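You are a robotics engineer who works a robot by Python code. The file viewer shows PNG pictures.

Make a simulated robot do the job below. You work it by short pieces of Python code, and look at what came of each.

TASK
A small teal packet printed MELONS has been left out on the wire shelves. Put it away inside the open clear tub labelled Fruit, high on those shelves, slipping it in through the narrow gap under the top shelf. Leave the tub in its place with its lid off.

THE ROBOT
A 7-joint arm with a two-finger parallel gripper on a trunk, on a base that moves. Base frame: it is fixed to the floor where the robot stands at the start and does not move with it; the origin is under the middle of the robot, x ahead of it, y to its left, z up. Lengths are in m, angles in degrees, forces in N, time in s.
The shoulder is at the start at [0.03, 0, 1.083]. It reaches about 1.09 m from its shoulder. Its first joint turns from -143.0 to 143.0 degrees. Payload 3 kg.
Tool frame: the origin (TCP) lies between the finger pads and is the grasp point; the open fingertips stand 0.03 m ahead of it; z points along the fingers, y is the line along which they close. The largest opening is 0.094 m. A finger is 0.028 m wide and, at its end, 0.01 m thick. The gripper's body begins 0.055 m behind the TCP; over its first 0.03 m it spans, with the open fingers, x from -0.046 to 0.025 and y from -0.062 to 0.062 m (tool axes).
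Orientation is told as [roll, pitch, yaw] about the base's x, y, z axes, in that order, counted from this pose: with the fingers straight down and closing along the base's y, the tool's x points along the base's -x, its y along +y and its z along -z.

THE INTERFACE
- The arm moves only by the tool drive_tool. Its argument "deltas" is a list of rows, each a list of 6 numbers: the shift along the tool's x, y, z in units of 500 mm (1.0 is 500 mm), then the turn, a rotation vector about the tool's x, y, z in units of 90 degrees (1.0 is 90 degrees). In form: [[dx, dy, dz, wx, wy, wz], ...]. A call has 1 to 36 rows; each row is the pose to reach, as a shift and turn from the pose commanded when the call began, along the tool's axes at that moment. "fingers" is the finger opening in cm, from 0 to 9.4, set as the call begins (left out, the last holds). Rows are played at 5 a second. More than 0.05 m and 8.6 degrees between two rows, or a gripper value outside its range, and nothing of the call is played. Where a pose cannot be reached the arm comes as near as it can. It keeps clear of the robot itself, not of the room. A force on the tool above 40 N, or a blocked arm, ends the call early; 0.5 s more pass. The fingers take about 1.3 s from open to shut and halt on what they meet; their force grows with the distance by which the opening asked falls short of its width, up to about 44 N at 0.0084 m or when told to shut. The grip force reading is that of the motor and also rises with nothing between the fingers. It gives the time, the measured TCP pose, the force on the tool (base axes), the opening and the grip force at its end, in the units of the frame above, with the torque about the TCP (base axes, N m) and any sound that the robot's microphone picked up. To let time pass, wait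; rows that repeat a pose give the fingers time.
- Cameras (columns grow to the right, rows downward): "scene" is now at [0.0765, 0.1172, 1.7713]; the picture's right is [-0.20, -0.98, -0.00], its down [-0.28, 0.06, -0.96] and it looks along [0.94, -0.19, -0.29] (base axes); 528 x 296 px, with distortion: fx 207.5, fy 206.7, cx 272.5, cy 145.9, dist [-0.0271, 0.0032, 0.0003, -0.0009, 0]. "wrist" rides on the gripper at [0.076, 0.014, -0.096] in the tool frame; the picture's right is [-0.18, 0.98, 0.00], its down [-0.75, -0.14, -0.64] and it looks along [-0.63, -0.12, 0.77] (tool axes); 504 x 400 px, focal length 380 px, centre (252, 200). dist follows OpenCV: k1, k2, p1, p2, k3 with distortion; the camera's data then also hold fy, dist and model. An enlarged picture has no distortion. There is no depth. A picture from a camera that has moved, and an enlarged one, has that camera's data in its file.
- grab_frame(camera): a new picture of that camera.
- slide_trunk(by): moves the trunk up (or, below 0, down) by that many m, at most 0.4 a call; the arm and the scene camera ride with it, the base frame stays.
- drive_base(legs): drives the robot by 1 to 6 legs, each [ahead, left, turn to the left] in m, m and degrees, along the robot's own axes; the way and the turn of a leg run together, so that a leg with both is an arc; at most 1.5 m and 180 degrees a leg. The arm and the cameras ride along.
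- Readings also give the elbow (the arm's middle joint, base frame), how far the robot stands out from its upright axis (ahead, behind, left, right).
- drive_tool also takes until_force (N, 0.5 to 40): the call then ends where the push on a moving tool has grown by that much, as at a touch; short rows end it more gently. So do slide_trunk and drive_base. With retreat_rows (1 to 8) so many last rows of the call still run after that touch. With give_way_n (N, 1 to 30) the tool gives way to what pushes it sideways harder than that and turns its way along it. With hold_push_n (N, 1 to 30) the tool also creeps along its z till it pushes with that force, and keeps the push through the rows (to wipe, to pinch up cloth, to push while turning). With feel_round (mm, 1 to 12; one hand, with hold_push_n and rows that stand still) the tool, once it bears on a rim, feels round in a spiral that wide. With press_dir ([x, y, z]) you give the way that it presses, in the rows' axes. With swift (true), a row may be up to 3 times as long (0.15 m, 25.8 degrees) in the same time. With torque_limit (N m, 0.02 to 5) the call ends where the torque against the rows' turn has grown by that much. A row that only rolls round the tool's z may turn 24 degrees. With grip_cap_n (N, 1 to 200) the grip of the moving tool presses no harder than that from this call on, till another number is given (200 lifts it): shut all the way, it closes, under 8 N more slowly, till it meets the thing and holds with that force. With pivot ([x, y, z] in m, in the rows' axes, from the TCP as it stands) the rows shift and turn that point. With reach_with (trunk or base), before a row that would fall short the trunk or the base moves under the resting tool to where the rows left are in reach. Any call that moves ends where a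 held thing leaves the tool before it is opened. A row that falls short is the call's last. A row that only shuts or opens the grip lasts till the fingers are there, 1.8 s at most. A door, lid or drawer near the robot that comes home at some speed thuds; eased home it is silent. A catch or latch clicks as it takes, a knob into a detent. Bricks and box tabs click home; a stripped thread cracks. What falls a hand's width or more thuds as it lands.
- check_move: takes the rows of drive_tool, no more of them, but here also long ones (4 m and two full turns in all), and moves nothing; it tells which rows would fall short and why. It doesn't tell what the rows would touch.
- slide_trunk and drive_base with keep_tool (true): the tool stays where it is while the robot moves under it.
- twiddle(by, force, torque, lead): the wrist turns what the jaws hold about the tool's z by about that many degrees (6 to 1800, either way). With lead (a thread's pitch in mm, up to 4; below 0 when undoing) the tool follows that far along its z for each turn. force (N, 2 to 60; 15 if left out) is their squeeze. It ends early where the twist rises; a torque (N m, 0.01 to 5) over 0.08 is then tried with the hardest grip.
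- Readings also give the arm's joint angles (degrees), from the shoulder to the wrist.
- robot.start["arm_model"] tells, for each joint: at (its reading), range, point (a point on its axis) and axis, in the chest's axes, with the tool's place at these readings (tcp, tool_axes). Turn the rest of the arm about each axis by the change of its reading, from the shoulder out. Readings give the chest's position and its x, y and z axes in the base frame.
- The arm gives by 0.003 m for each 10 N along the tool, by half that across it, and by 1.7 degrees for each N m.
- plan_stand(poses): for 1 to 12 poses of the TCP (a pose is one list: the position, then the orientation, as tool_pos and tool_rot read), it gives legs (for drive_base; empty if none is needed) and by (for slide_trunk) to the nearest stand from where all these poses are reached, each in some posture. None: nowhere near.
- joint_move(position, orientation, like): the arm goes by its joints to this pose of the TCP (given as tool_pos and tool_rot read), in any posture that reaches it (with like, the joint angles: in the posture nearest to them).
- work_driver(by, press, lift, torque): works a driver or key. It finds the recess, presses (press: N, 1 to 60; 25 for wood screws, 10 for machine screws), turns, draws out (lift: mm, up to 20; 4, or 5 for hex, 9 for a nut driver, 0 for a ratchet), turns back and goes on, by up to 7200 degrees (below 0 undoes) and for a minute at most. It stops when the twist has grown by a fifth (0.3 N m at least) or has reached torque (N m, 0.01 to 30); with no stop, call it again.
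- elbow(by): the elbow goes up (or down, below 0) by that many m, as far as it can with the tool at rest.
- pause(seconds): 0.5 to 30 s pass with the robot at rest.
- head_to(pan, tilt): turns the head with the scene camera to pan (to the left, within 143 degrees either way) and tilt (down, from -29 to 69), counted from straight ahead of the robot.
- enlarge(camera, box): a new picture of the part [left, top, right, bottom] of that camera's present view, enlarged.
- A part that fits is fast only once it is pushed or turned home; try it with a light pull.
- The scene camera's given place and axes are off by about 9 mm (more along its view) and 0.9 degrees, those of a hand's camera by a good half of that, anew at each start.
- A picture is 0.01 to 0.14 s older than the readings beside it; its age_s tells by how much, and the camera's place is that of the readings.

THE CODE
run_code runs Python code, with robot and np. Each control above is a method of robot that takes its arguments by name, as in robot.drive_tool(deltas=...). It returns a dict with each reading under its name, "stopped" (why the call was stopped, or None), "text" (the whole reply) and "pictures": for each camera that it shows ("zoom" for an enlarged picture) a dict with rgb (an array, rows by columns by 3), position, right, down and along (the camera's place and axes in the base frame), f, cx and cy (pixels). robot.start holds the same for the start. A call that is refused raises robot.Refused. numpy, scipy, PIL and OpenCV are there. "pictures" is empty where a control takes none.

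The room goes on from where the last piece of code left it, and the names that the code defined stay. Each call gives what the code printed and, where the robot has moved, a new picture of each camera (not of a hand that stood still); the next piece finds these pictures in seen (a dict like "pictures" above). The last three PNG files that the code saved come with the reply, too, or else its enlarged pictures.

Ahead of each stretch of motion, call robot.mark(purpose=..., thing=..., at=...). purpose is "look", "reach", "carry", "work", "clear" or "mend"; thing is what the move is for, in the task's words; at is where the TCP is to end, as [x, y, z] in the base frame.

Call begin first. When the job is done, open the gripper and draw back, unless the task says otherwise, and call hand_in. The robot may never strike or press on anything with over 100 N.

Request:
begin()

```text
The code runs in /workdir/runs/start0.
time: 0.0
tool_pos: [0.3375, -0.2029, 1.0001]
tool_rot: [0.1, 0.0, 0.0]
ft_force: [-0.1, -0.5, 0.8]
wrist_torque: [0.01, 0.0, 0.0]
opening: 0.0938
gripper_force: 0.1
joint angles: [33.3, 9.8, 0.7, 33.9, -4.4, 5.0, -29.7]
elbow: [0.2885, -0.176, 1.4531]
trunk travel left (down, up): [-0.174, 0.216]
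robot x, y, heading: [0.0036, 0.0006, -0.4]
stands out: [0.4, 0.282, 0.254, 0.265]
chest position: [0.0026, -0.0007, 1.1668]
chest axes: [[1.0, 0.0, -0.0017], [0.0, 1.0, 0.0009], [0.0017, -0.0009, 1.0]]
head pan, tilt: [-11.6, 16.7]
at 0 s; pictures: scene, wrist
```

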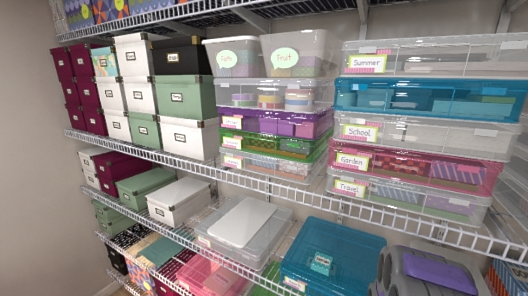

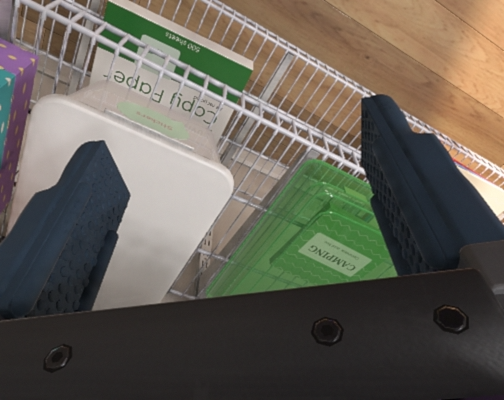

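```python
print(robot.start.keys())
print(robot.start['arm_model'])
for k,v in robot.start['pictures'].items():
    print(k,{a:b for a,b in v.items() if a!='rgb'})
from PIL import Image
def save(p,name,s=1):
    im=Image.fromarray(p['rgb'])
    if s!=1: im=im.resize((int(im.width*s),int(im.height*s)),Image.LANCZOS)
    im.save(name)
S0=robot.start['pictures']['scene']
save(S0,'s0.png',3)
z1=robot.enlarge(camera='scene',box=[275,220,375,296])['pictures']['zoom']
z2=robot.enlarge(camera='scene',box=[230,0,370,100])['pictures']['zoom']
save(z1,'z1.png',2);save(z2,'z2.png',2)
print({a:b for a,b in z1.items() if a!='rgb'},z1['rgb'].shape)
print({a:b for a,b in z2.items() if a!='rgb'},z2['rgb'].shape)
```

```text
dict_keys(['stopped', 'text', 'time', 'tool_pos', 'tool_rot', 'ft_force', 'wrist_torque', 'opening', 'gripper_force', 'joint angles', 'elbow', 'trunk travel left (down, up)', 'robot x, y, heading', 'stands out', 'chest position', 'chest axes', 'head pan, tilt', 'pictures', 'arm_model'])
{'at': [33.35, 9.8, 0.68, 33.86, -4.45, 5.05, -29.73], 'range': [[-141.0, 141.0], [-24.0, 37.0], [-36.0, 36.0], [-17.0, 37.0], [-164.0, 164.0], [-39.0, 39.0], [-172.0, 172.0]], 'point': [[0.0282, 0.001, -0.0841], [0.0566, -0.0178, 0.1324], [0.1119, -0.0552, 0.2513], [0.2883, -0.1752, 0.2886], [0.304, -0.1841, 0.2228], [0.3339, -0.2011, 0.0291], [0.334, -0.2011, -0.0309]], 'axis': [[0.0017, -0.0009, -1.0], [1.6492, 2.506, 0.0005], [1.4572, -0.9588, -0.9785], [2.2374, 3.3147, 0.084], [0.2294, -0.1304, -0.9646], [1.4876, 2.6052, 0.0016], [0.0026, -0.0009, -1.0]], 'slides': [False, False, False, False, False, False, False], 'tcp': [0.3344, -0.2012, -0.1659], 'tool_axes': [[-1.0, -0.0001, -0.0026], [-0.0001, 1.0, -0.0009], [0.0026, -0.0009, -1.0]]}
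scene {'position': array([0.0765, 0.1172, 1.7713]), 'right': array([-2.010e-01, -9.796e-01, -5.000e-04]), 'down': array([-0.2829,  0.0586, -0.9574]), 'along': array([ 0.9379, -0.1923, -0.2889]), 'f': 207.5, 'cx': 272.5, 'cy': 145.9, 'fy': 206.7, 'dist': array([-0.0271,  0.0032,  0.0003, -0.0009,  0.    ]), 'model': 'radial', 'age_s': 0.023}
wrist {'position': array([ 0.2609, -0.1876,  1.0956]), 'right': array([0.1824, 0.9832, 0.0027]), 'down': array([ 0.7536, -0.1416,  0.6419]), 'along': array([ 0.6316, -0.1151, -0.7668]), 'f': 379.5, 'cx': 252.0, 'cy': 200.0, 'age_s': 0.039}
{'position': array([0.0765, 0.1172, 1.7713]), 'right': array([-2.010e-01, -9.796e-01, -5.000e-04]), 'down': array([-0.2829,  0.0586, -0.9574]), 'along': array([ 0.9379, -0.1923, -0.2889]), 'f': 777.2, 'cx': 63.0, 'cy': -279.6, 'age_s': 0.023} (296, 528, 3)
{'position': array([0.0765, 0.1172, 1.7713]), 'right': array([-2.010e-01, -9.796e-01, -5.000e-04]), 'down': array([-0.2829,  0.0586, -0.9574]), 'along': array([ 0.9379, -0.1923, -0.2889]), 'f': 595.2, 'cx': 182.8, 'cy': 428.6, 'age_s': 0.023} (296, 528, 3)
at 0 s; pictures: s0.png, z1.png, z2.png
```

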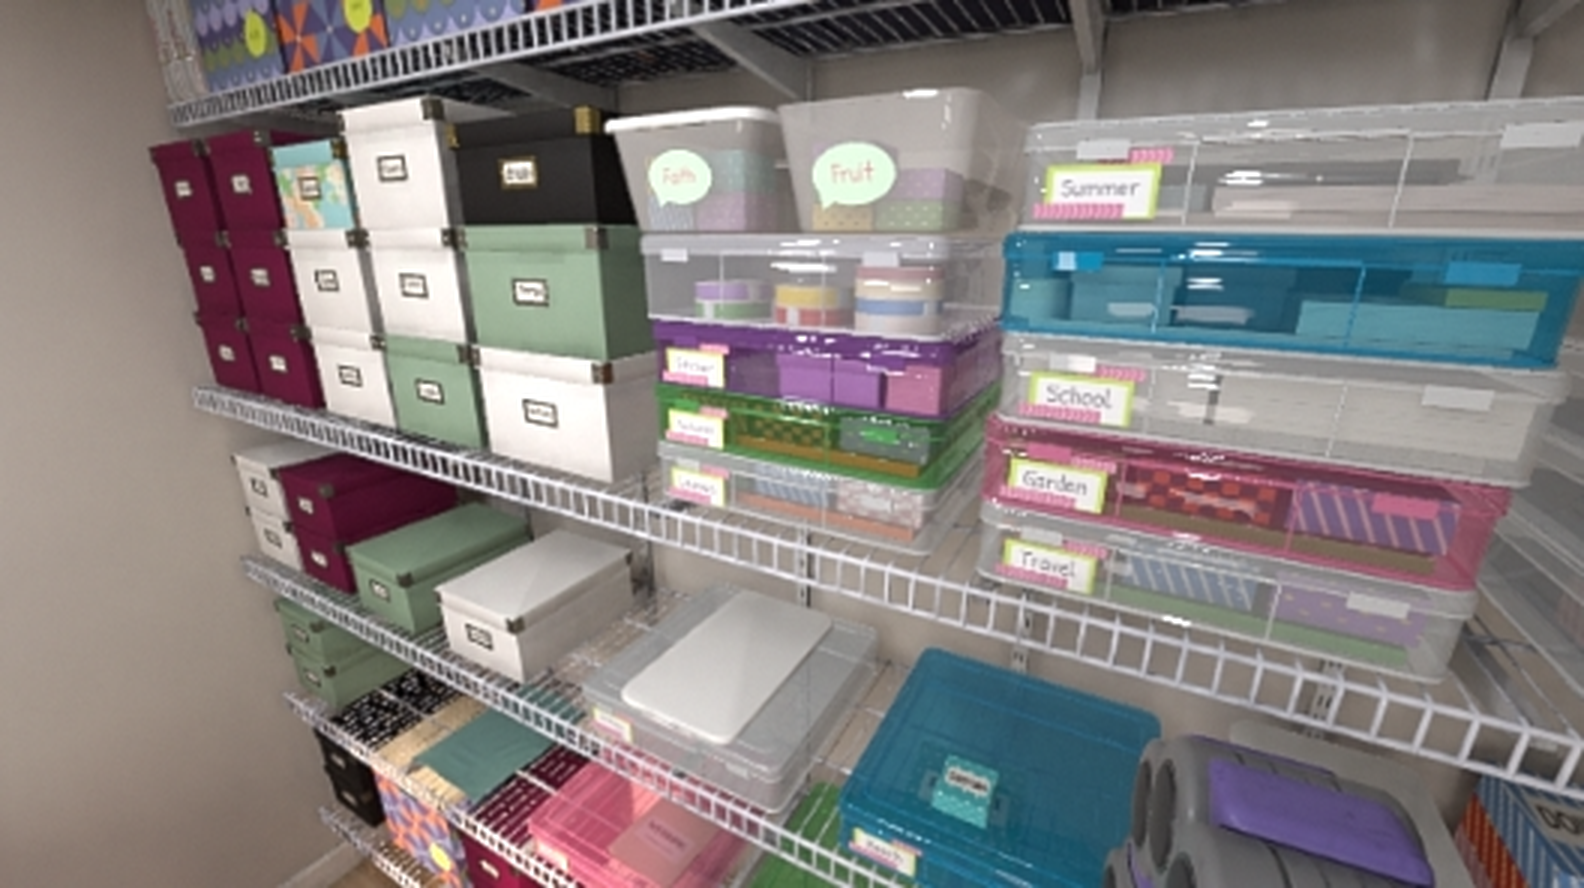

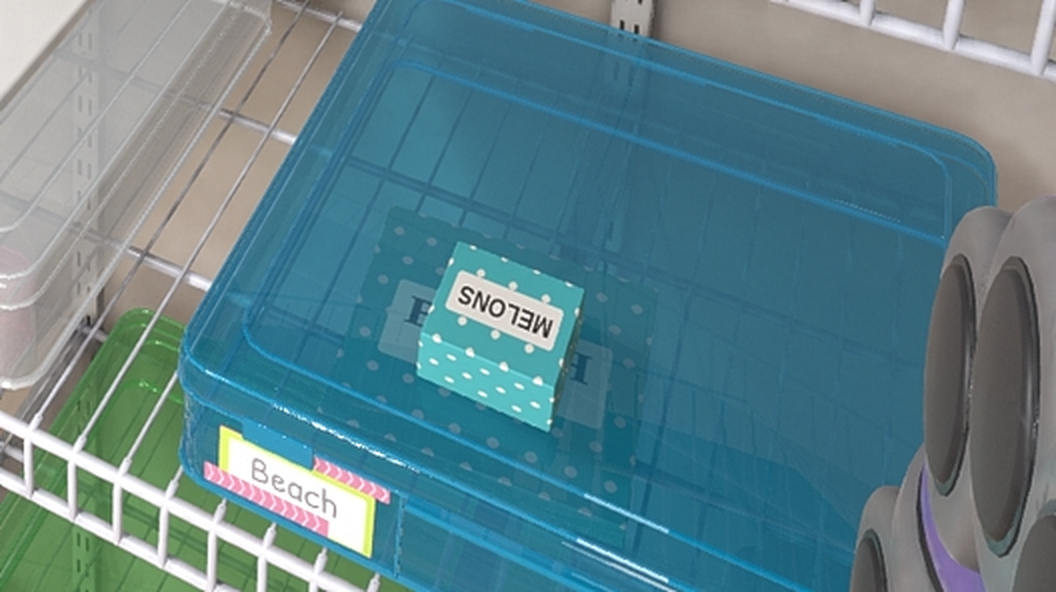

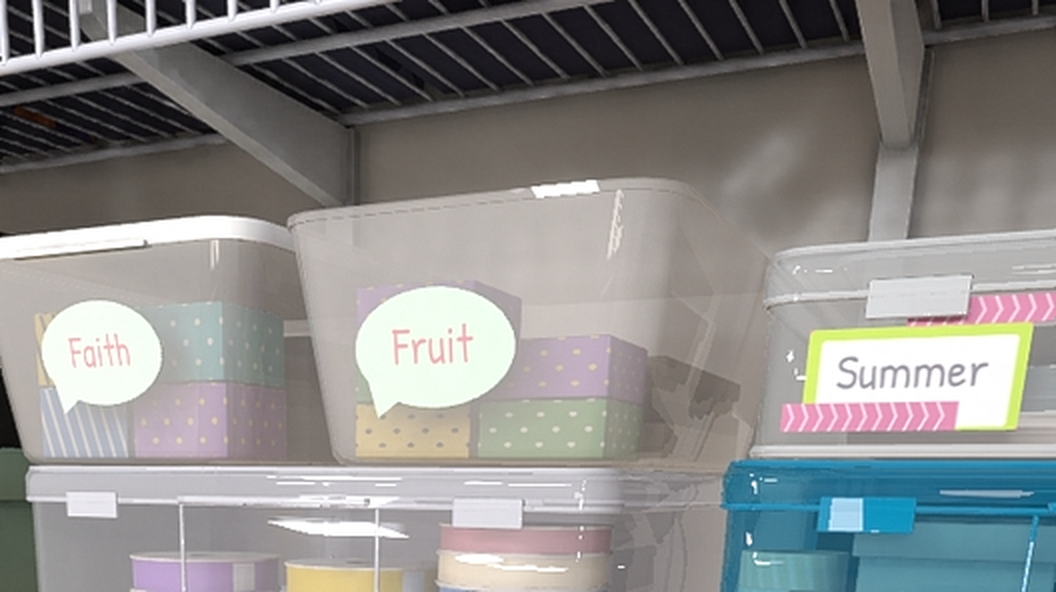

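```python
import cv2
from scipy.spatial.transform import Rotation as Rot
from PIL import ImageDraw
def ray(p,u,v):
    if 'dist' in p and p.get('dist') is not None:
        K=np.array([[p['f'],0,p['cx']],[0,p.get('fy',p['f']),p['cy']],[0,0,1]])
        x,y=cv2.undistortPoints(np.array([[[u,v]]],float),K,np.array(p['dist'],float))[0,0]
    else:
        x,y=(u-p['cx'])/p['f'],(v-p['cy'])/p['f']
    d=x*np.array(p['right'])+y*np.array(p['down'])+np.array(p['along'])
    return np.array(p['position']),d/np.linalg.norm(d)
def proj(p,P):
    d=np.array(P,float)-p['position']
    c=np.array([d@p['right'],d@p['down'],d@p['along']])
    if 'dist' in p and p.get('dist') is not None:
        K=np.array([[p['f'],0,p['cx']],[0,p.get('fy',p['f']),p['cy']],[0,0,1]])
        return cv2.projectPoints(c[None],np.zeros(3),np.zeros(3),K,np.array(p['dist'],float))[0][0,0]
    return np.array([p['cx']+p['f']*c[0]/c[2],p['cy']+p['f']*c[1]/c[2]])
def tri(*rays):
    A=np.zeros((3,3));b=np.zeros(3)
    for o,d in rays:
        M=np.eye(3)-np.outer(d,d);A+=M;b+=M@o
    P=np.linalg.solve(A,b)
    return P,[float(np.linalg.norm(np.cross(P-o,d))) for o,d in rays]
def onz(r,z):
    o,d=r;return o+d*(z-o[2])/d[2]
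def mosaic(cam='scene',s=4):
    # sharp undistorted picture from enlarged tiles
    base=robot.grab_frame(camera=cam)['pictures'][cam]
    H,W=base['rgb'].shape[:2]
    f=base['f']*s;cx=base['cx']*s;cy=base['cy']*s
    out=np.zeros((H*s,W*s,3),np.uint8)
    n=s
    tw,th=W/n,H/n
    for i in range(n):
        for j in range(n):
            box=[max(0,i*tw-5),max(0,j*th-3),min(W,(i+1)*tw+5),min(H,(j+1)*th+3)]
            z=robot.enlarge(camera=cam,box=[int(b) for b in box])['pictures']['zoom']
            k=f/z['f']
            M=np.array([[k,0,cx-k*z['cx']],[0,k,cy-k*z['cy']]])
            w=cv2.warpAffine(z['rgb'],M,(W*s,H*s),flags=cv2.INTER_CUBIC,borderMode=cv2.BORDER_REPLICATE)
            m=cv2.warpAffine(np.ones(z['rgb'].shape[:2],np.uint8),M,(W*s,H*s),flags=cv2.INTER_NEAREST)
            out[m>0]=w[m>0]
    return dict(rgb=out,position=np.array(base['position']),right=np.array(base['right']),down=np.array(base['down']),along=np.array(base['along']),f=f,cx=cx,cy=cy)
M0=mosaic('scene',4)
save(M0,'m0.png')
W0=robot.grab_frame(camera='wrist')['pictures']['wrist']
save(W0,'w0.png',2)
```

```text
at 0 s; pictures: w0.png
```

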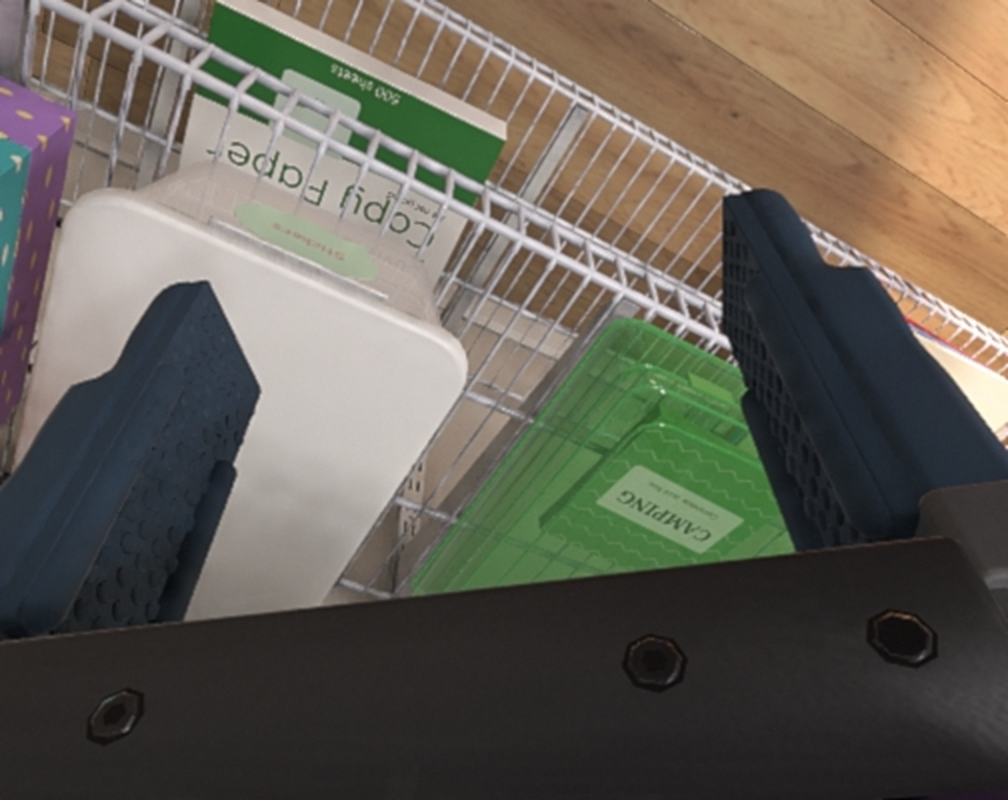

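View /workdir/runs/start0/m0.png

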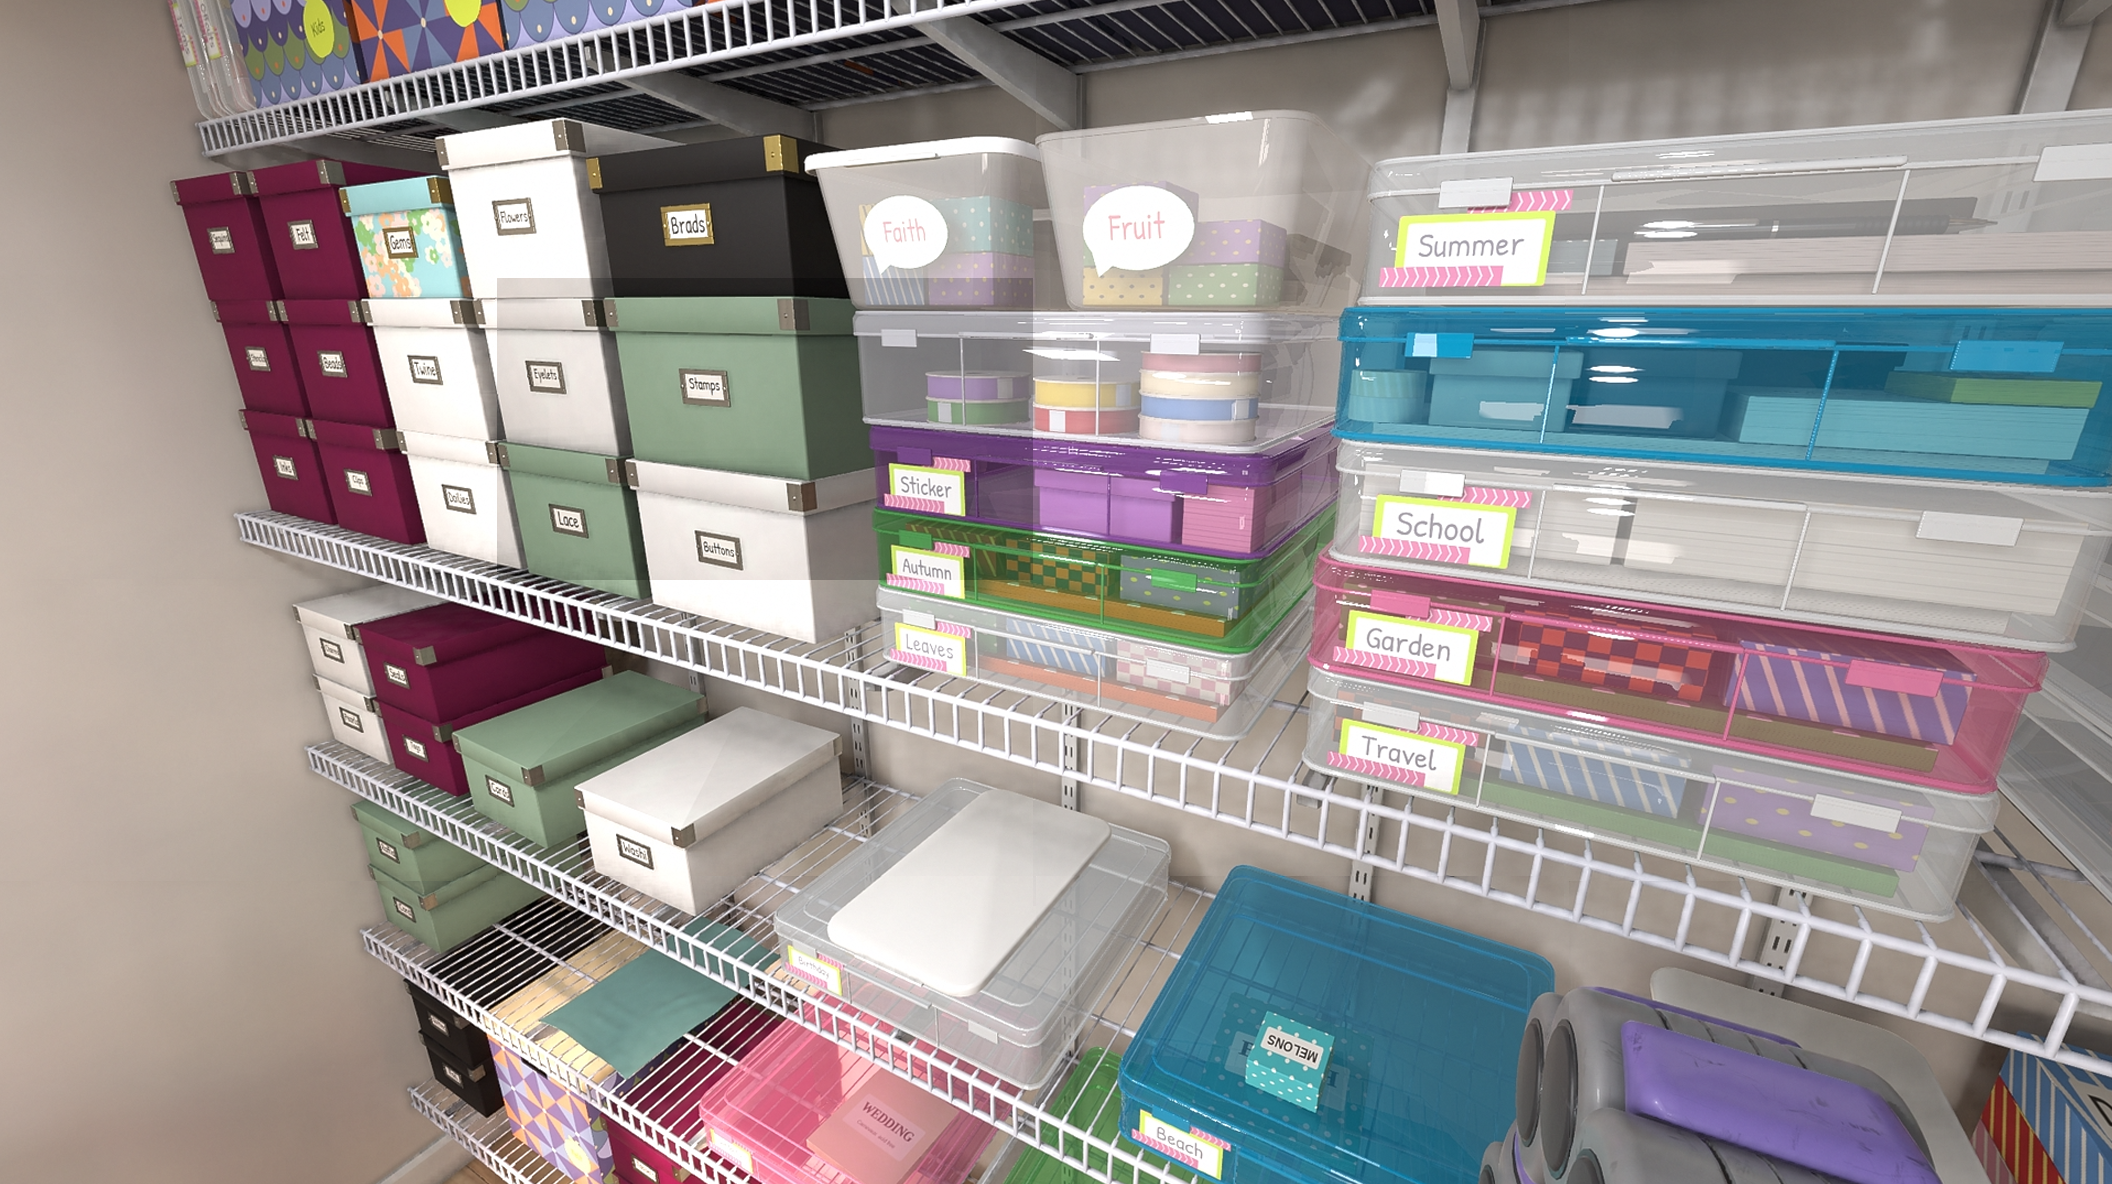

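```python
def plane(p,a,b):
    o,d1=ray(p,*a);_,d2=ray(p,*b);n=np.cross(d1,d2);n/=np.linalg.norm(n);return n,n@o
L={'s4':((237,515),(2112,997)),'s3':((308,748),(1190,1176)),'s2':((362,930),(760,1175)),'s1':((412,1091),(530,1178)),'topU':((198,125),(760,3)),'topL':((205,156),(1000,1))}
for k,(a,b) in L.items():
    n,c=plane(M0,a,b);d=np.cross(n,[0,0,1]);d/=np.linalg.norm(d);print(k,np.degrees(np.arctan2(d[1],d[0])))
LW={'w2':((50/2,0),(720/2,340/2)),'w2b':((150/2,10/2),(720/2,320/2)),'w1':((410/2,0),(1000/2,360/2))}
for k,(a,b) in LW.items():
    n,c=plane(W0,a,b);d=np.cross(n,[0,0,1]);d/=np.linalg.norm(d);print(k,np.degrees(np.arctan2(d[1],d[0])))
def inter(p1,p2):
    A=np.array([p1[0],p2[0],[0,1,0]]);return np.linalg.solve(A,[p1[1],p2[1],0])
print(inter(plane(M0,*L['s2']),plane(W0,*LW['w2'])))
print(inter(plane(M0,*L['s1']),plane(W0,*LW['w1'])))
```

```text
s4 49.30426041401593
s3 50.47743689351148
s2 51.33699818942763
s1 51.453482585425306
topU -126.63578931217849
topL -127.32718874586062
w2 -129.71330973436991
w2b -130.78437156824228
w1 -130.55132367088336
[0.40639965 0.         1.11324456]
[0.65345173 0.         0.36416333]
at 0 s; pictures: none, as the robot has not moved
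```

```python
def axes(deg):
    a=np.radians(deg);return np.array([np.sin(a),-np.cos(a),0]),np.array([np.cos(a),np.sin(a),0])
# common direction of all scene lines
Ns=np.array([plane(M0,*L[k])[0] for k in L]);d=np.linalg.svd(Ns)[2][-1];print(d,np.degrees(np.arctan2(d[1],d[0])))
N,T=axes(50.5)
for p,LL in ((M0,L),(W0,LW)):
    print('cam',p['position']@N,p['position']@T,p['position'][2])
    for k,(a,b) in LL.items():
        print(k,[round(ray(p,*q)[1][2]/(ray(p,*q)[1]@N),3) for q in (a,b)],[round(ray(p,*q)[1]@T/(ray(p,*q)[1]@N),3) for q in (a,b)])
for k,q in dict(pk_fl=(1246,1084),pk_fr=(1316,1111),tubL=(1037,138),tubR=(1290,112),tubBL=(1075,310),tubBR=(1270,310)).items():
    d=ray(M0,*q)[1];print(k,d[2]/(d@N),d@T/(d@N))
```

```text
[0.62333149 0.78183036 0.01411196] 51.43562393202029
cam -0.015519086787393353 0.13909438502428972 1.7713
s4 [np.float64(-0.542), np.float64(-0.592)] [np.float64(3.541), np.float64(-0.546)]
s3 [np.float64(-1.349), np.float64(-1.35)] [np.float64(3.538), np.float64(0.341)]
s2 [np.float64(-2.092), np.float64(-2.032)] [np.float64(3.549), np.float64(1.472)]
s1 [np.float64(-2.842), np.float64(-2.806)] [np.float64(3.537), np.float64(2.73)]
topU [np.float64(0.497), np.float64(0.454)] [np.float64(3.04), np.float64(1.066)]
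topL [np.float64(0.428), np.float64(0.393)] [np.float64(3.05), np.float64(0.655)]
cam 0.32064512792996464 0.02119603582693237 1.0956
w2 [np.float64(-2.229), np.float64(-2.21)] [np.float64(-0.816), np.float64(1.441)]
w2b [np.float64(-2.487), np.float64(-2.369)] [np.float64(-0.646), np.float64(1.486)]
w1 [np.float64(-4.145), np.float64(-3.832)] [np.float64(0.036), np.float64(4.149)]
pk_fl -1.1106468513540206 0.2575528900566096
pk_fr -1.1064330940281988 0.15036150675511736
tubL 0.23614616527358256 0.6051924874208515
tubR 0.23094690764635536 0.28242394990071407
tubBL 0.028970125322333933 0.5517153797859184
tubBR 0.025768981569451257 0.29168764127851043
at 0 s; pictures: none, as the robot has not moved
```

```python
from scipy.optimize import least_squares
AM=robot.start['arm_model']
q0=np.array(AM['at']);rng=np.array(AM['range'])
def fk(q,chest=np.array([0.0026,-0.0007,1.1668]),Rc=np.eye(3)):
    R=np.eye(3);t=np.zeros(3);pts=[]
    for i in range(7):
        p=np.array(AM['point'][i]);a=np.array(AM['axis'][i])
        pts.append(chest+Rc@(R@p+t))
        Ri=Rot.from_rotvec(a*np.radians(q[i]-q0[i])).as_matrix()
        t=t+R@(p-Ri@p);R=R@Ri
    return chest+Rc@(R@np.array(AM['tcp'])+t),Rc@R@np.array(AM['tool_axes']).T,pts
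print(fk(q0))
def ik(P,Rt,chest,seed,Rc=np.eye(3),w=0.0003):
    sc=np.array([1,3,2,4,1,3,1])
    def f(q):
        p,R,_=fk(q,chest,Rc)
        return np.r_[(p-P)*10,Rot.from_matrix(R@Rt.T).as_rotvec()*2,(q-seed)*sc*w]
    r=least_squares(f,np.clip(seed,rng[:,0]+.01,rng[:,1]-.01),bounds=(rng[:,0],rng[:,1]))
    return r.x,np.linalg.norm(r.fun[:3])/10,np.degrees(np.linalg.norm(r.fun[3:6])/2)
Z=np.array([0,0,1.])
def toolR(pitch,camup,yaw=0):
    n=Rot.from_euler('z',yaw,degrees=True).apply(N)
    a=np.radians(pitch);z=n*np.cos(a)-Z*np.sin(a);x=n*np.sin(a)+Z*np.cos(a)
    if not camup:x=-x
    return np.c_[x,np.cross(z,x),z]
def S(n,t,z):return n*N+t*T+z*Z
def toS(P):return np.array([P@N,P@T,P[2]])
np.set_printoptions(precision=4,suppress=True)
for bn in (0.0,0.08,0.12):
  ch=S(bn,0.32,1.1668+0.2)
  for name,P,pit in (('pre',S(.48,.26,1.16),15),('gr',S(.6,.26,1.13),15),('preins',S(.47,.38,1.95),0),('ins',S(.66,.38,1.95),0)):
    for up in (0,1):
        seed=np.array([39,0,0,25,0,-20,150*up-30.])
        print(bn,name,up,*ik(P,toolR(pit,up),ch,seed))
```

```text
(array([ 0.337 , -0.2019,  1.0009]), array([[-1.0e+00, -1.0e-04,  2.6e-03],
       [-1.0e-04,  1.0e+00, -9.0e-04],
       [-2.6e-03, -9.0e-04, -1.0e+00]]), [array([3.0800e-02, 3.0000e-04, 1.0827e+00]), array([ 0.0592, -0.0185,  1.2992]), array([ 0.1145, -0.0559,  1.4181]), array([ 0.2909, -0.1759,  1.4554]), array([ 0.3066, -0.1848,  1.3896]), array([ 0.3365, -0.2018,  1.1959]), array([ 0.3366, -0.2018,  1.1359])])
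0.0 pre 0 [ 54.9477  21.5174   1.868   31.8558 -17.7505 -28.6039  -5.3856] 1.2559242959916684e-05 0.00487405440595708
0.0 pre 1 [ 55.6874  21.4952   6.2745  31.8937 -24.9951 -27.9445 169.4306] 1.1582796594519543e-05 0.006320066044999063
0.0 gr 0 [ 49.9294  23.0176   0.632   24.149  -12.7233 -20.2565   2.7557] 1.4324333906977511e-05 0.005419846291335538
0.0 gr 1 [ 35.7463  21.7109  28.5209  23.4523 -48.3116 -17.2903 172.    ] 0.0049372214555176465 1.806356041688718
0.0 preins 0 [ 36.2238 -11.018   -6.0786  22.2981   6.0576  11.3638   5.1265] 2.3681906747820846e-05 0.01449333768285129
0.0 preins 1 [ 46.8476 -11.6141 -14.4426  21.9333  39.6358  12.4399 172.    ] 7.440708455983568e-05 0.045556813600540425
0.0 ins 0 [33.9619  3.8733 -0.0451  6.9654 -7.1424 15.8504  4.5926] 0.017027124514920035 3.300766119322326
0.0 ins 1 [ 21.8671   4.0066   7.6011   5.9552 -14.2804  15.9142 172.    ] 0.019660837309392797 4.947841099127846
0.08 pre 0 [ 60.3289  23.4242   0.5964  34.6592 -21.5119 -33.8949 -11.0032] 1.8722475788145703e-05 0.0052633261365766515
0.08 pre 1 [ 62.7102  23.403    4.9979  34.7235 -30.6468 -32.7882 161.8517] 1.640170414106266e-05 0.00611101885130257
0.08 gr 0 [ 52.5985  22.8363   1.5969  28.5576 -15.5756 -25.7455  -1.9645] 1.0584840137014e-05 0.005020777766002152
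0.08 gr 1 [ 51.397   22.7507   9.3511  28.5623 -27.0498 -24.9302 172.    ] 1.3968030425629893e-05 0.009708150231399145
0.08 preins 0 [ 32.912  -15.4082  -7.6743  24.9519   7.6065  12.3138   4.4567] 2.2293648013272316e-05 0.012941578746850457
0.08 preins 1 [  6.5377 -16.1412  27.911   25.1724  76.4661 -19.3808  38.2693] 2.7340747643186448e-05 0.01822095059170266
0.08 ins 0 [36.4696 -3.4998 -2.7912 15.4071 -3.1402 13.0792  7.8975] 5.408948141738438e-05 0.021857025070726174
0.08 ins 1 [ 55.6071  -5.2608 -14.4594  16.2476  43.7647  11.8067 172.    ] 0.009005161347352244 4.223150138355683
0.12 pre 0 [ 63.8471  24.8439  -0.5633  35.7043 -23.9395 -36.4731 -14.5052] 2.22732480038668e-05 0.005425090705560506
0.12 pre 1 [ 67.1044  24.7917   3.7075  35.7759 -34.0949 -35.0718 157.3946] 1.9349020957274816e-05 0.006075360292185909
0.12 gr 0 [ 54.6535  23.2559   1.5092  30.3055 -17.1219 -28.3613  -4.4021] 1.2061869855115853e-05 0.005068256448953076
0.12 gr 1 [ 54.6866  23.2233   5.577   30.3294 -23.7102 -27.8673 171.605 ] 1.1521342356816003e-05 0.006569099356096446
0.12 preins 0 [   5.0292  -17.8113   27.1344   26.3147   77.0955  -21.0129 -140.127 ] 3.055426191379786e-05 0.019809108867257466
0.12 preins 1 [  4.453  -17.8457  27.5744  26.2614  75.946  -21.2157  39.7135] 2.4468133030783665e-05 0.01623889150927414
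0.12 ins 0 [37.4397 -6.5913 -4.5349 18.5842  1.7834 11.8717  7.05  ] 3.454222150503613e-05 0.017521161776634975
0.12 ins 1 [ 60.5443  -8.3606 -19.691   17.521   57.789   13.089  172.    ] 0.0035323642392515995 1.6276862490225217
at 0 s; pictures: none, as the robot has not moved
```

```python
robot.mark(purpose='look',thing='MELONS packet',at=[0.3375,-0.2029,1.0001])
r=robot.head_to(pan=-25,tilt=27)
print(r['text'])
M1=mosaic('scene',4);save(M1,'m1.png')
```

```text
time: 1.2
tool_pos: [0.3377, -0.2026, 0.9998]
tool_rot: [0.1, 0.1, 0.0]
ft_force: [0.4, 0.7, -0.5]
wrist_torque: [-0.01, 0.02, 0.0]
opening: 0.0938
gripper_force: 0.0
joint angles: [33.3, 9.8, 0.7, 33.8, -4.4, 5.1, -29.7]
elbow: [0.2935, -0.1764, 1.4541]
trunk travel left (down, up): [-0.174, 0.216]
robot x, y, heading: [0.0036, 0.0006, -0.4]
stands out: [0.4, 0.282, 0.254, 0.265]
chest position: [0.0026, -0.0008, 1.1668]
chest axes: [[1.0, 0.0, -0.0017], [0.0, 1.0, 0.0009], [0.0017, -0.0009, 1.0]]
head pan, tilt: [-24.9, 26.9]
at 1 s; pictures: scene, wrist
```

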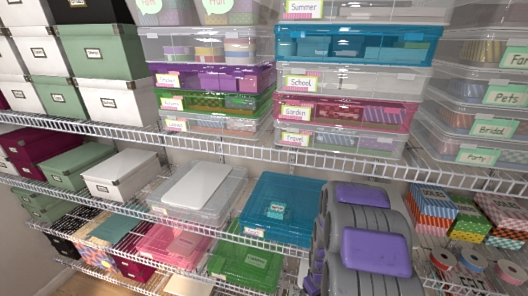

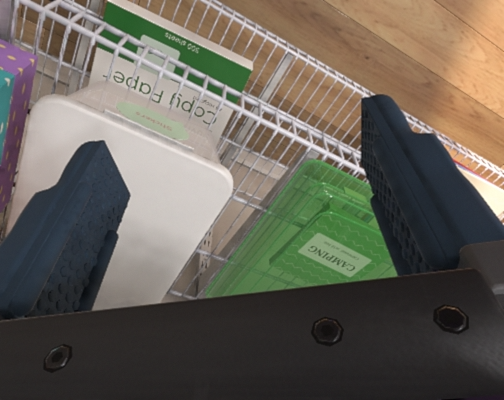

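View /workdir/runs/start0/m1.png

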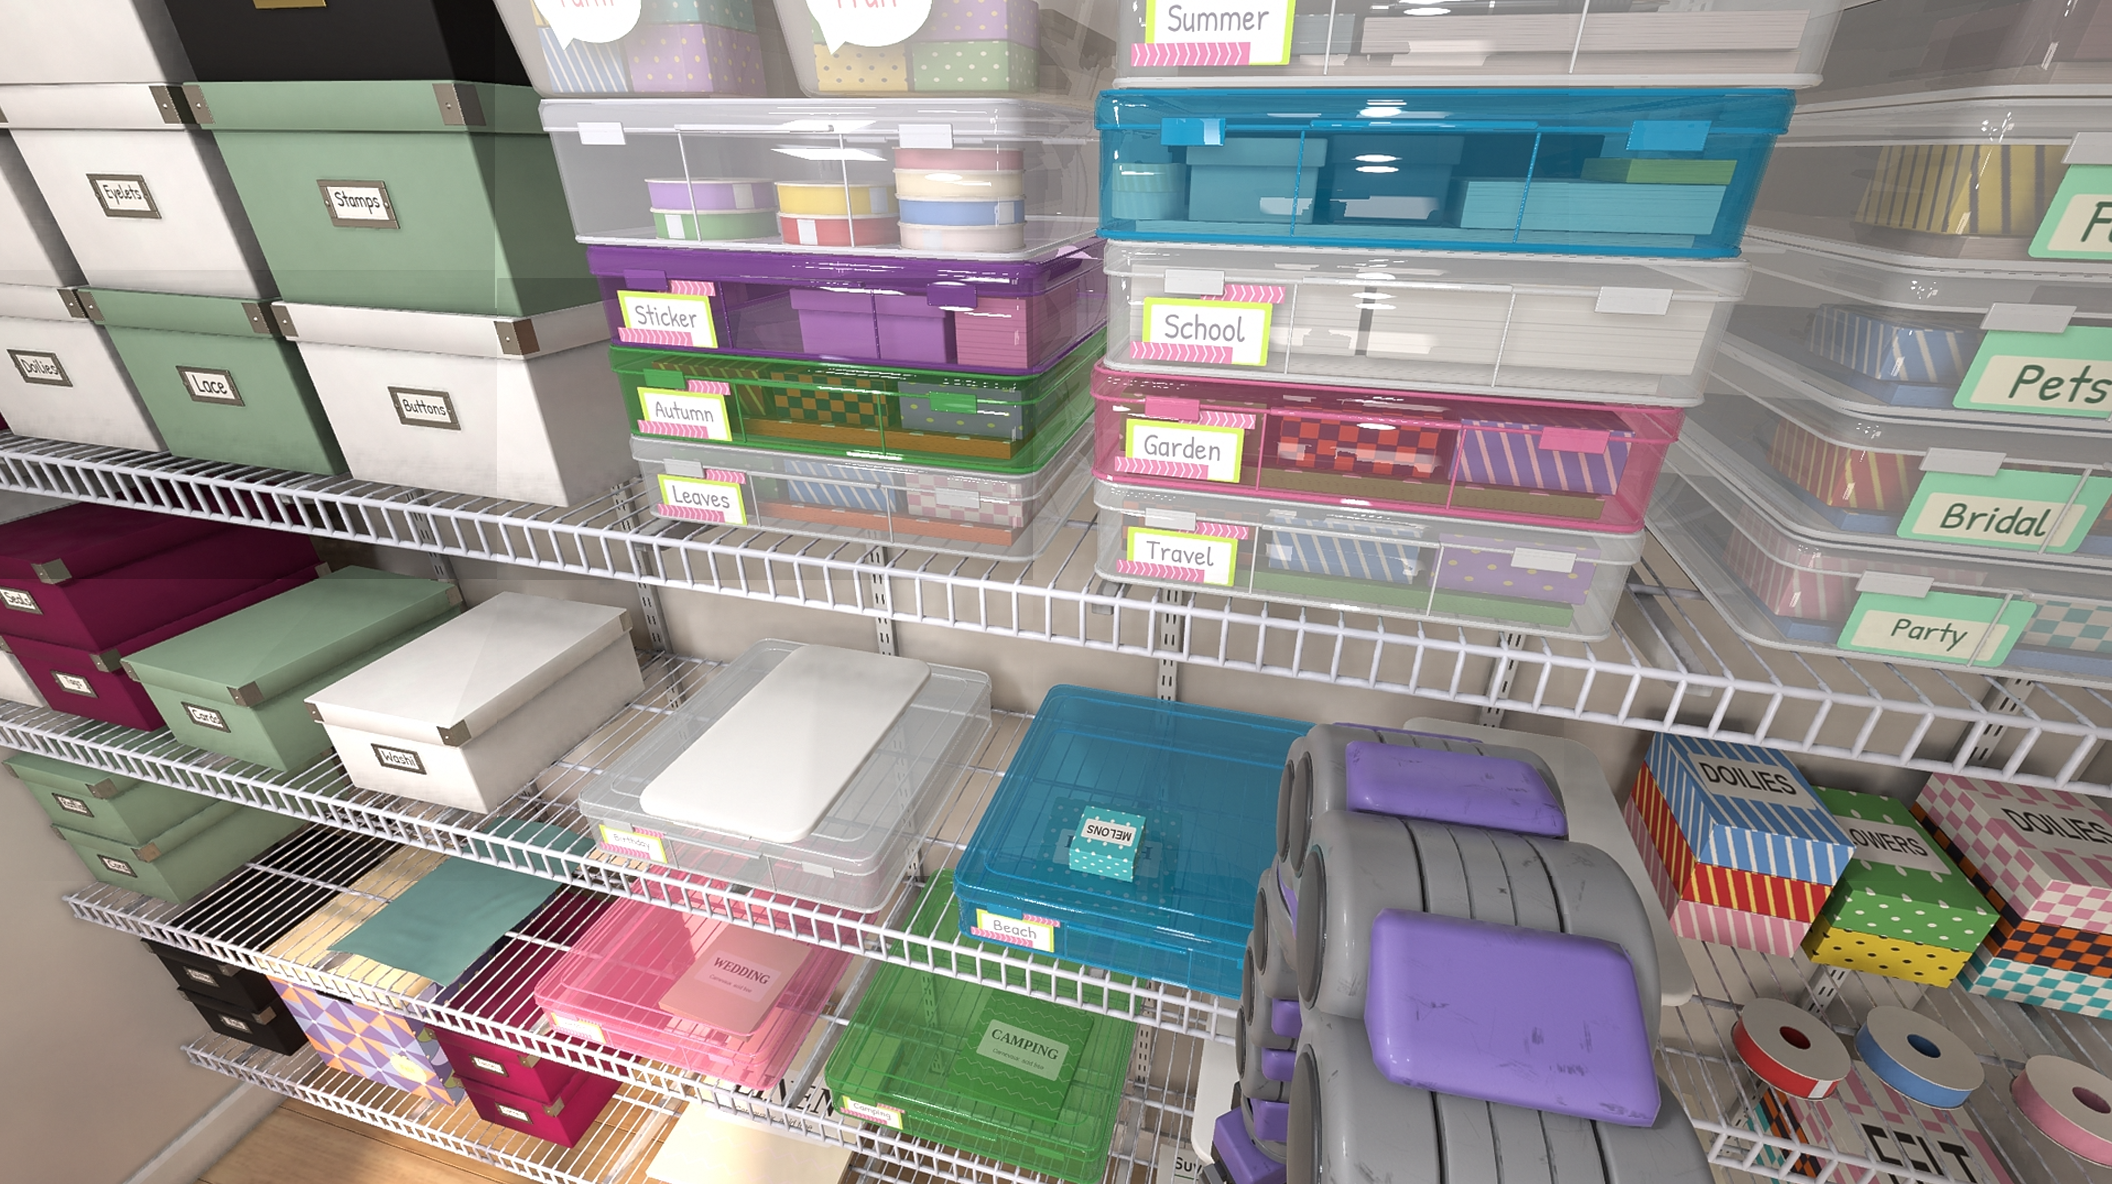

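```python
P,e=tri(ray(W0,334.5,254.5),ray(M1,1022,1051));print(toS(P),e)
print(M1['position'],M0['position'])
for q0_,q1_ in (((1246,1084),(1070,874)),((1316,1111),(1132,881))):
    P,e=tri(ray(M0,*q0_),ray(M1,*q1_));print(toS(P),e)
print(inter(plane(M1,(68,897),(1050,1175)),plane(W0,*LW['w2b'])))
Zp1=robot.enlarge(camera='scene',box=[255,190,300,235])['pictures']['zoom'];save(Zp1,'zp1.png',2)
```

```text
[0.683  0.3917 0.6462] [0.004465752397378133, 0.004465752397377994]
[0.0664 0.095  1.7527] [0.0765 0.1172 1.7713]
[0.639  0.3075 1.0449] [0.0003873895386436394, 0.0003873895386437711]
[0.5944 0.2298 1.0991] [0.001946982409116469, 0.0019469824091163665]
[0.5058 0.     0.9414]
at 1 s; pictures: zp1.png
```

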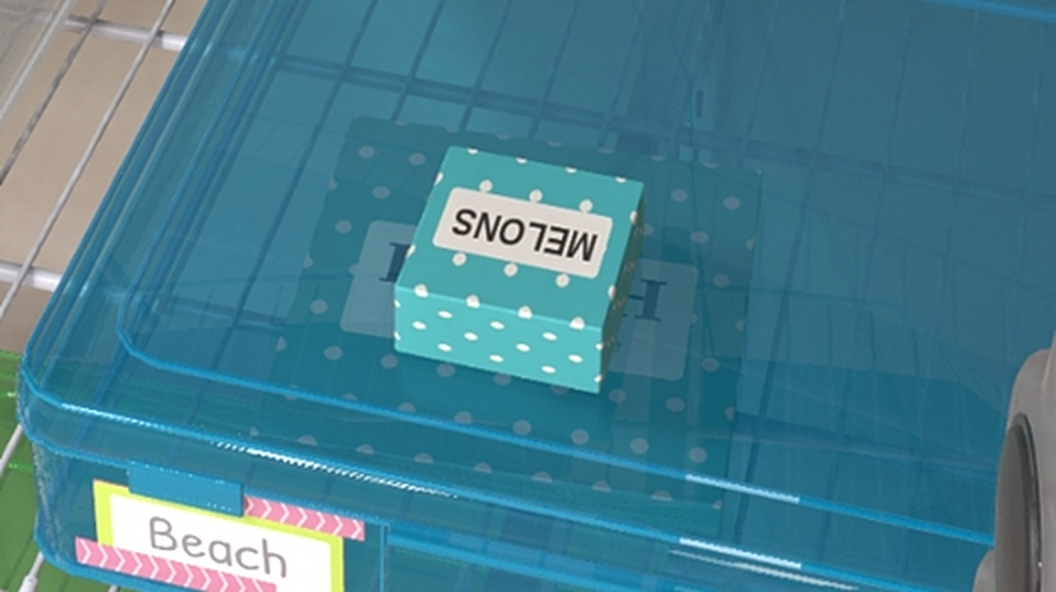

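```python
robot.mark(purpose='reach',thing='MELONS packet',at=[0.3377,-0.2026,1.20])
r=robot.slide_trunk(by=0.2)
print(r['text'])
M2=mosaic('scene',4);save(M2,'m2.png')
```

```text
time: 4.2
tool_pos: [0.3373, -0.2036, 1.1982]
tool_rot: [0.1, 0.1, 0.0]
ft_force: [-1.5, -0.2, -0.7]
wrist_torque: [0.01, 0.0, -0.01]
opening: 0.0938
gripper_force: 0.1
joint angles: [33.4, 9.8, 0.7, 33.9, -4.5, 5.0, -29.7]
elbow: [0.2899, -0.1794, 1.6531]
trunk travel left (down, up): [-0.374, 0.016]
robot x, y, heading: [0.0036, 0.0006, -0.4]
stands out: [0.4, 0.282, 0.254, 0.265]
chest position: [0.0033, -0.001, 1.3667]
chest axes: [[1.0, 0.0, -0.0017], [0.0, 1.0, 0.0009], [0.0017, -0.0009, 1.0]]
head pan, tilt: [-24.9, 26.9]
at 4 s; pictures: scene, wrist
```

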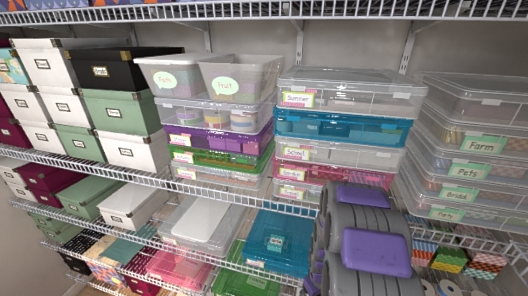

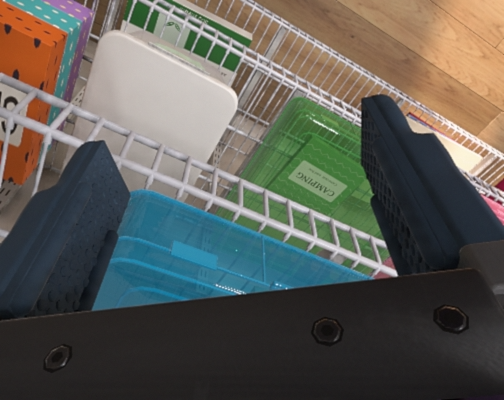

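View /workdir/runs/start0/m2.png

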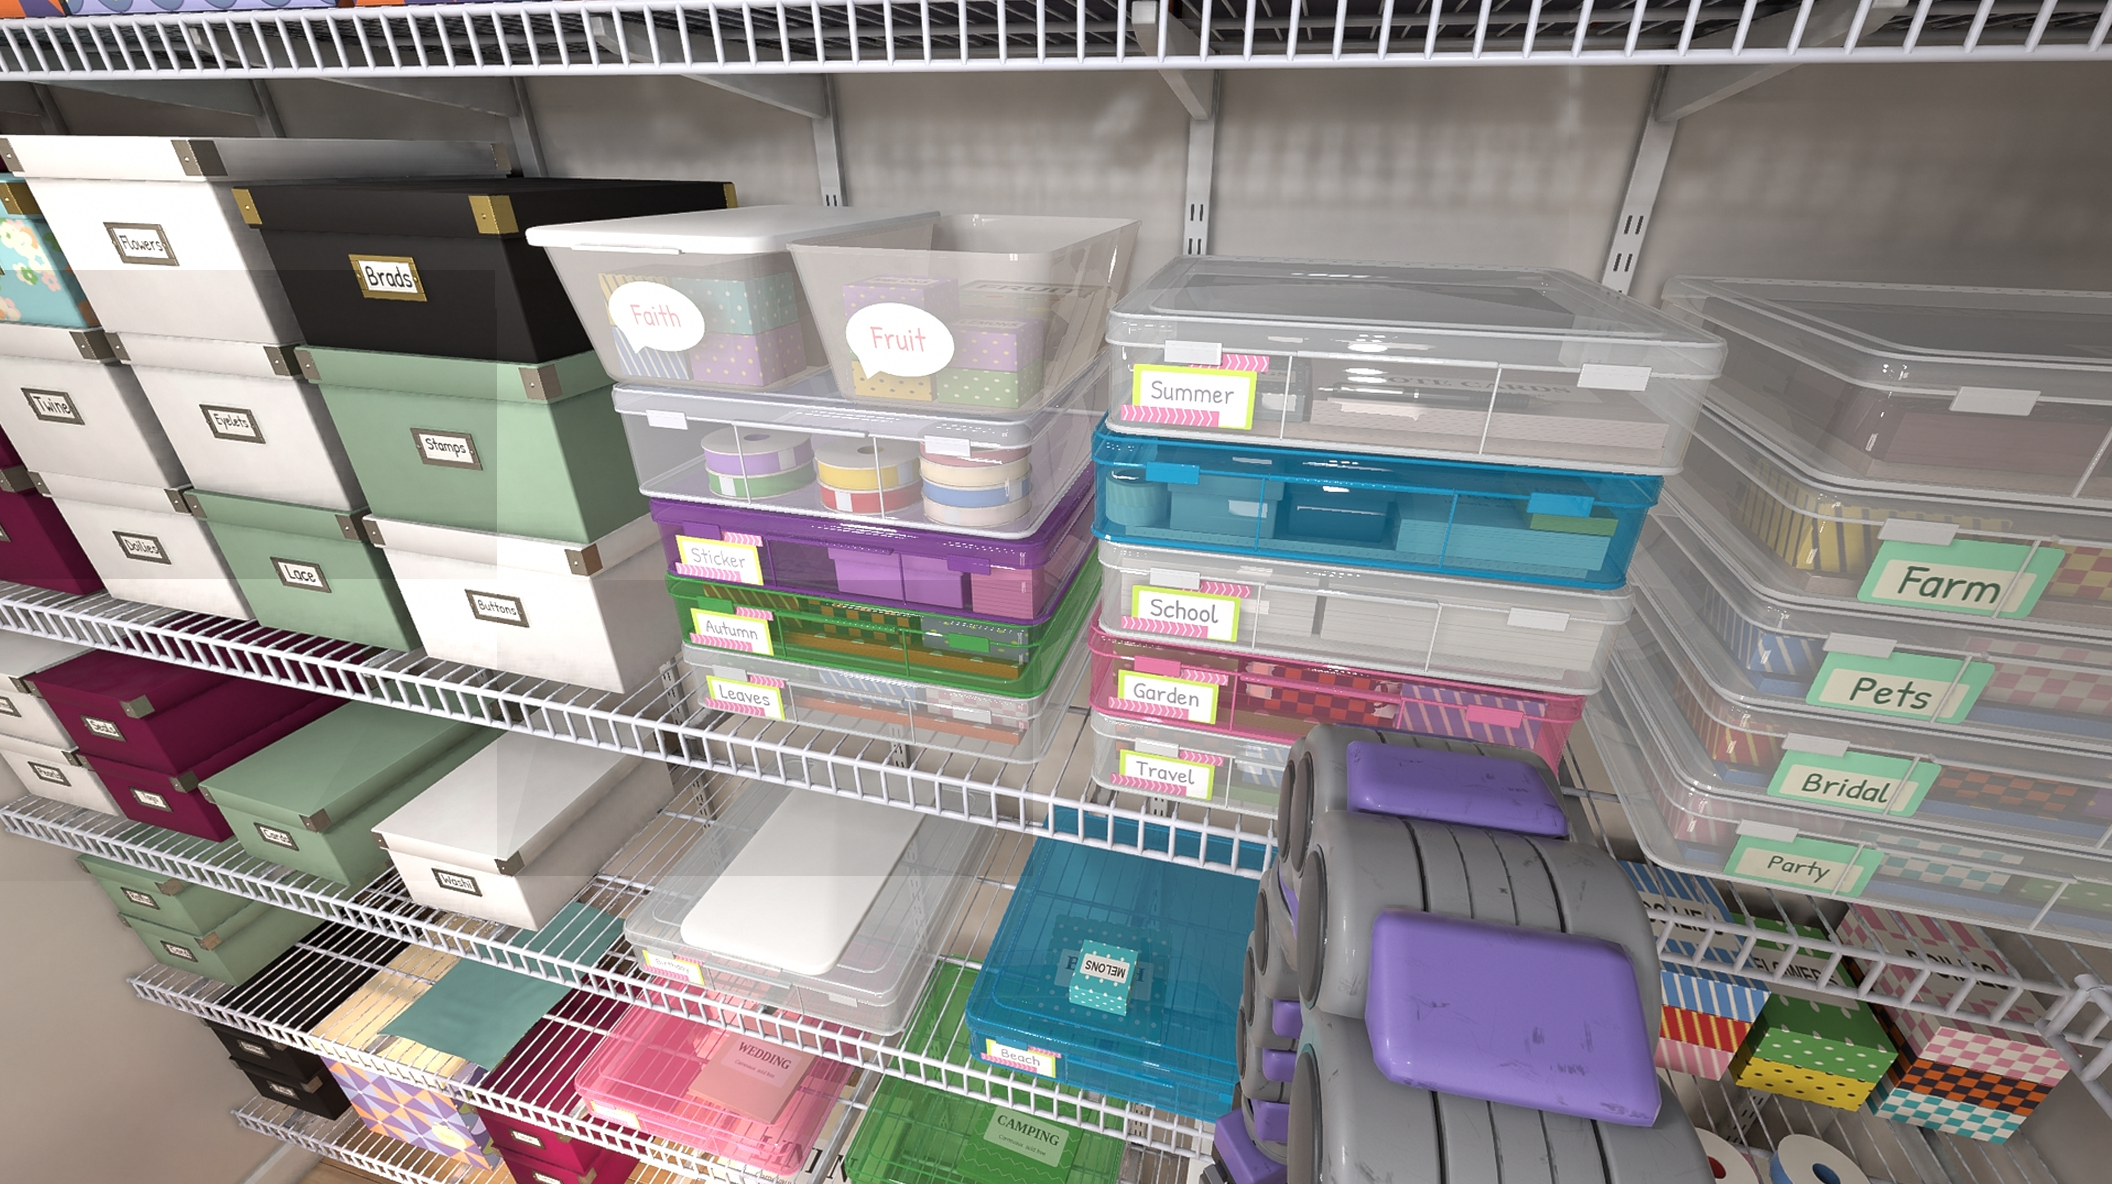

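```python
W2=robot.grab_frame(camera='wrist')['pictures']['wrist']
Zt2=robot.enlarge(camera='scene',box=[190,40,300,108])['pictures']['zoom'];save(Zt2,'zt2.png',3)
Zp2=robot.enlarge(camera='scene',box=[255,222,300,267])['pictures']['zoom'];save(Zp2,'zp2.png',2)
sift=cv2.SIFT_create(8000)
def feats(p):
    if 'kp' not in p:
        k,d=sift.detectAndCompute(cv2.cvtColor(p['rgb'],cv2.COLOR_RGB2GRAY),None);p['kp']=np.array([a.pt for a in k]);p['de']=d
    return p['kp'],p['de']
def match(a,b,th=0.65):
    ka,da=feats(a);kb,db=feats(b)
    m=[x for x,y in cv2.BFMatcher().knnMatch(da,db,k=2) if x.distance<th*y.distance]
    A=ka[[x.queryIdx for x in m]];B=kb[[x.trainIdx for x in m]]
    F,mask=cv2.findFundamentalMat(A,B,cv2.FM_RANSAC,1.5,0.999);mask=mask.ravel()>0
    return A[mask],B[mask]
def corr(p,x):
    R=np.c_[p['right'],p['down'],p['along']];q=dict(p)
    q['position']=p['position']+R@x[3:6]
    R2=R@Rot.from_rotvec(x[:3]).as_matrix();q['right'],q['down'],q['along']=R2.T
    return q
def dirs(p,A):
    d=np.c_[(A[:,0]-p['cx'])/p['f'],(A[:,1]-p['cy'])/p['f'],np.ones(len(A))]@np.array([p['right'],p['down'],p['along']])
    return d/np.linalg.norm(d,axis=1)[:,None]
def epi(a,b,A,B):
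    da,db=dirs(a,A),dirs(b,B);t=b['position']-a['position'];t/=np.linalg.norm(t)
    n=np.cross(t,da);n/=np.linalg.norm(n,axis=1)[:,None]
    return (n*db).sum(1)*830
pairs=[(M0,M1),(M0,M2),(M1,M2)];MT=[match(a,b) for a,b in pairs];print([len(m[0]) for m in MT])
def res(x):
    return np.concatenate([epi(corr(a,x),corr(b,x),*m) for (a,b),m in zip(pairs,MT)]+[x[:3]/0.01,x[3:]/0.002])
r=least_squares(res,np.zeros(6),loss='soft_l1',x_scale=0.01);XC=r.x
print(np.degrees(XC[:3]),XC[3:],np.median(abs(res(np.zeros(6)))),np.median(abs(r.fun)))
C0,C1,C2=[corr(m,XC) for m in (M0,M1,M2)]
for k,(a,b) in L.items():
    n,c=plane(C0,a,b);d=np.cross(n,[0,0,1]);print(k,np.degrees(np.arctan2(d[1],d[0]))%180)
```

```text
[425, 153, 379]
[-0.4996 -0.1362 -0.7839] [ 0.0004  0.0004 -0.0001] 2.706148340905763 0.13419283547161542
s4 51.13245387040569
s3 51.47092895603722
s2 52.12510627362704
s1 52.12976516151366
topU 51.72823474384154
topL 50.78295054284857
at 4 s; pictures: zt2.png, zp2.png
```

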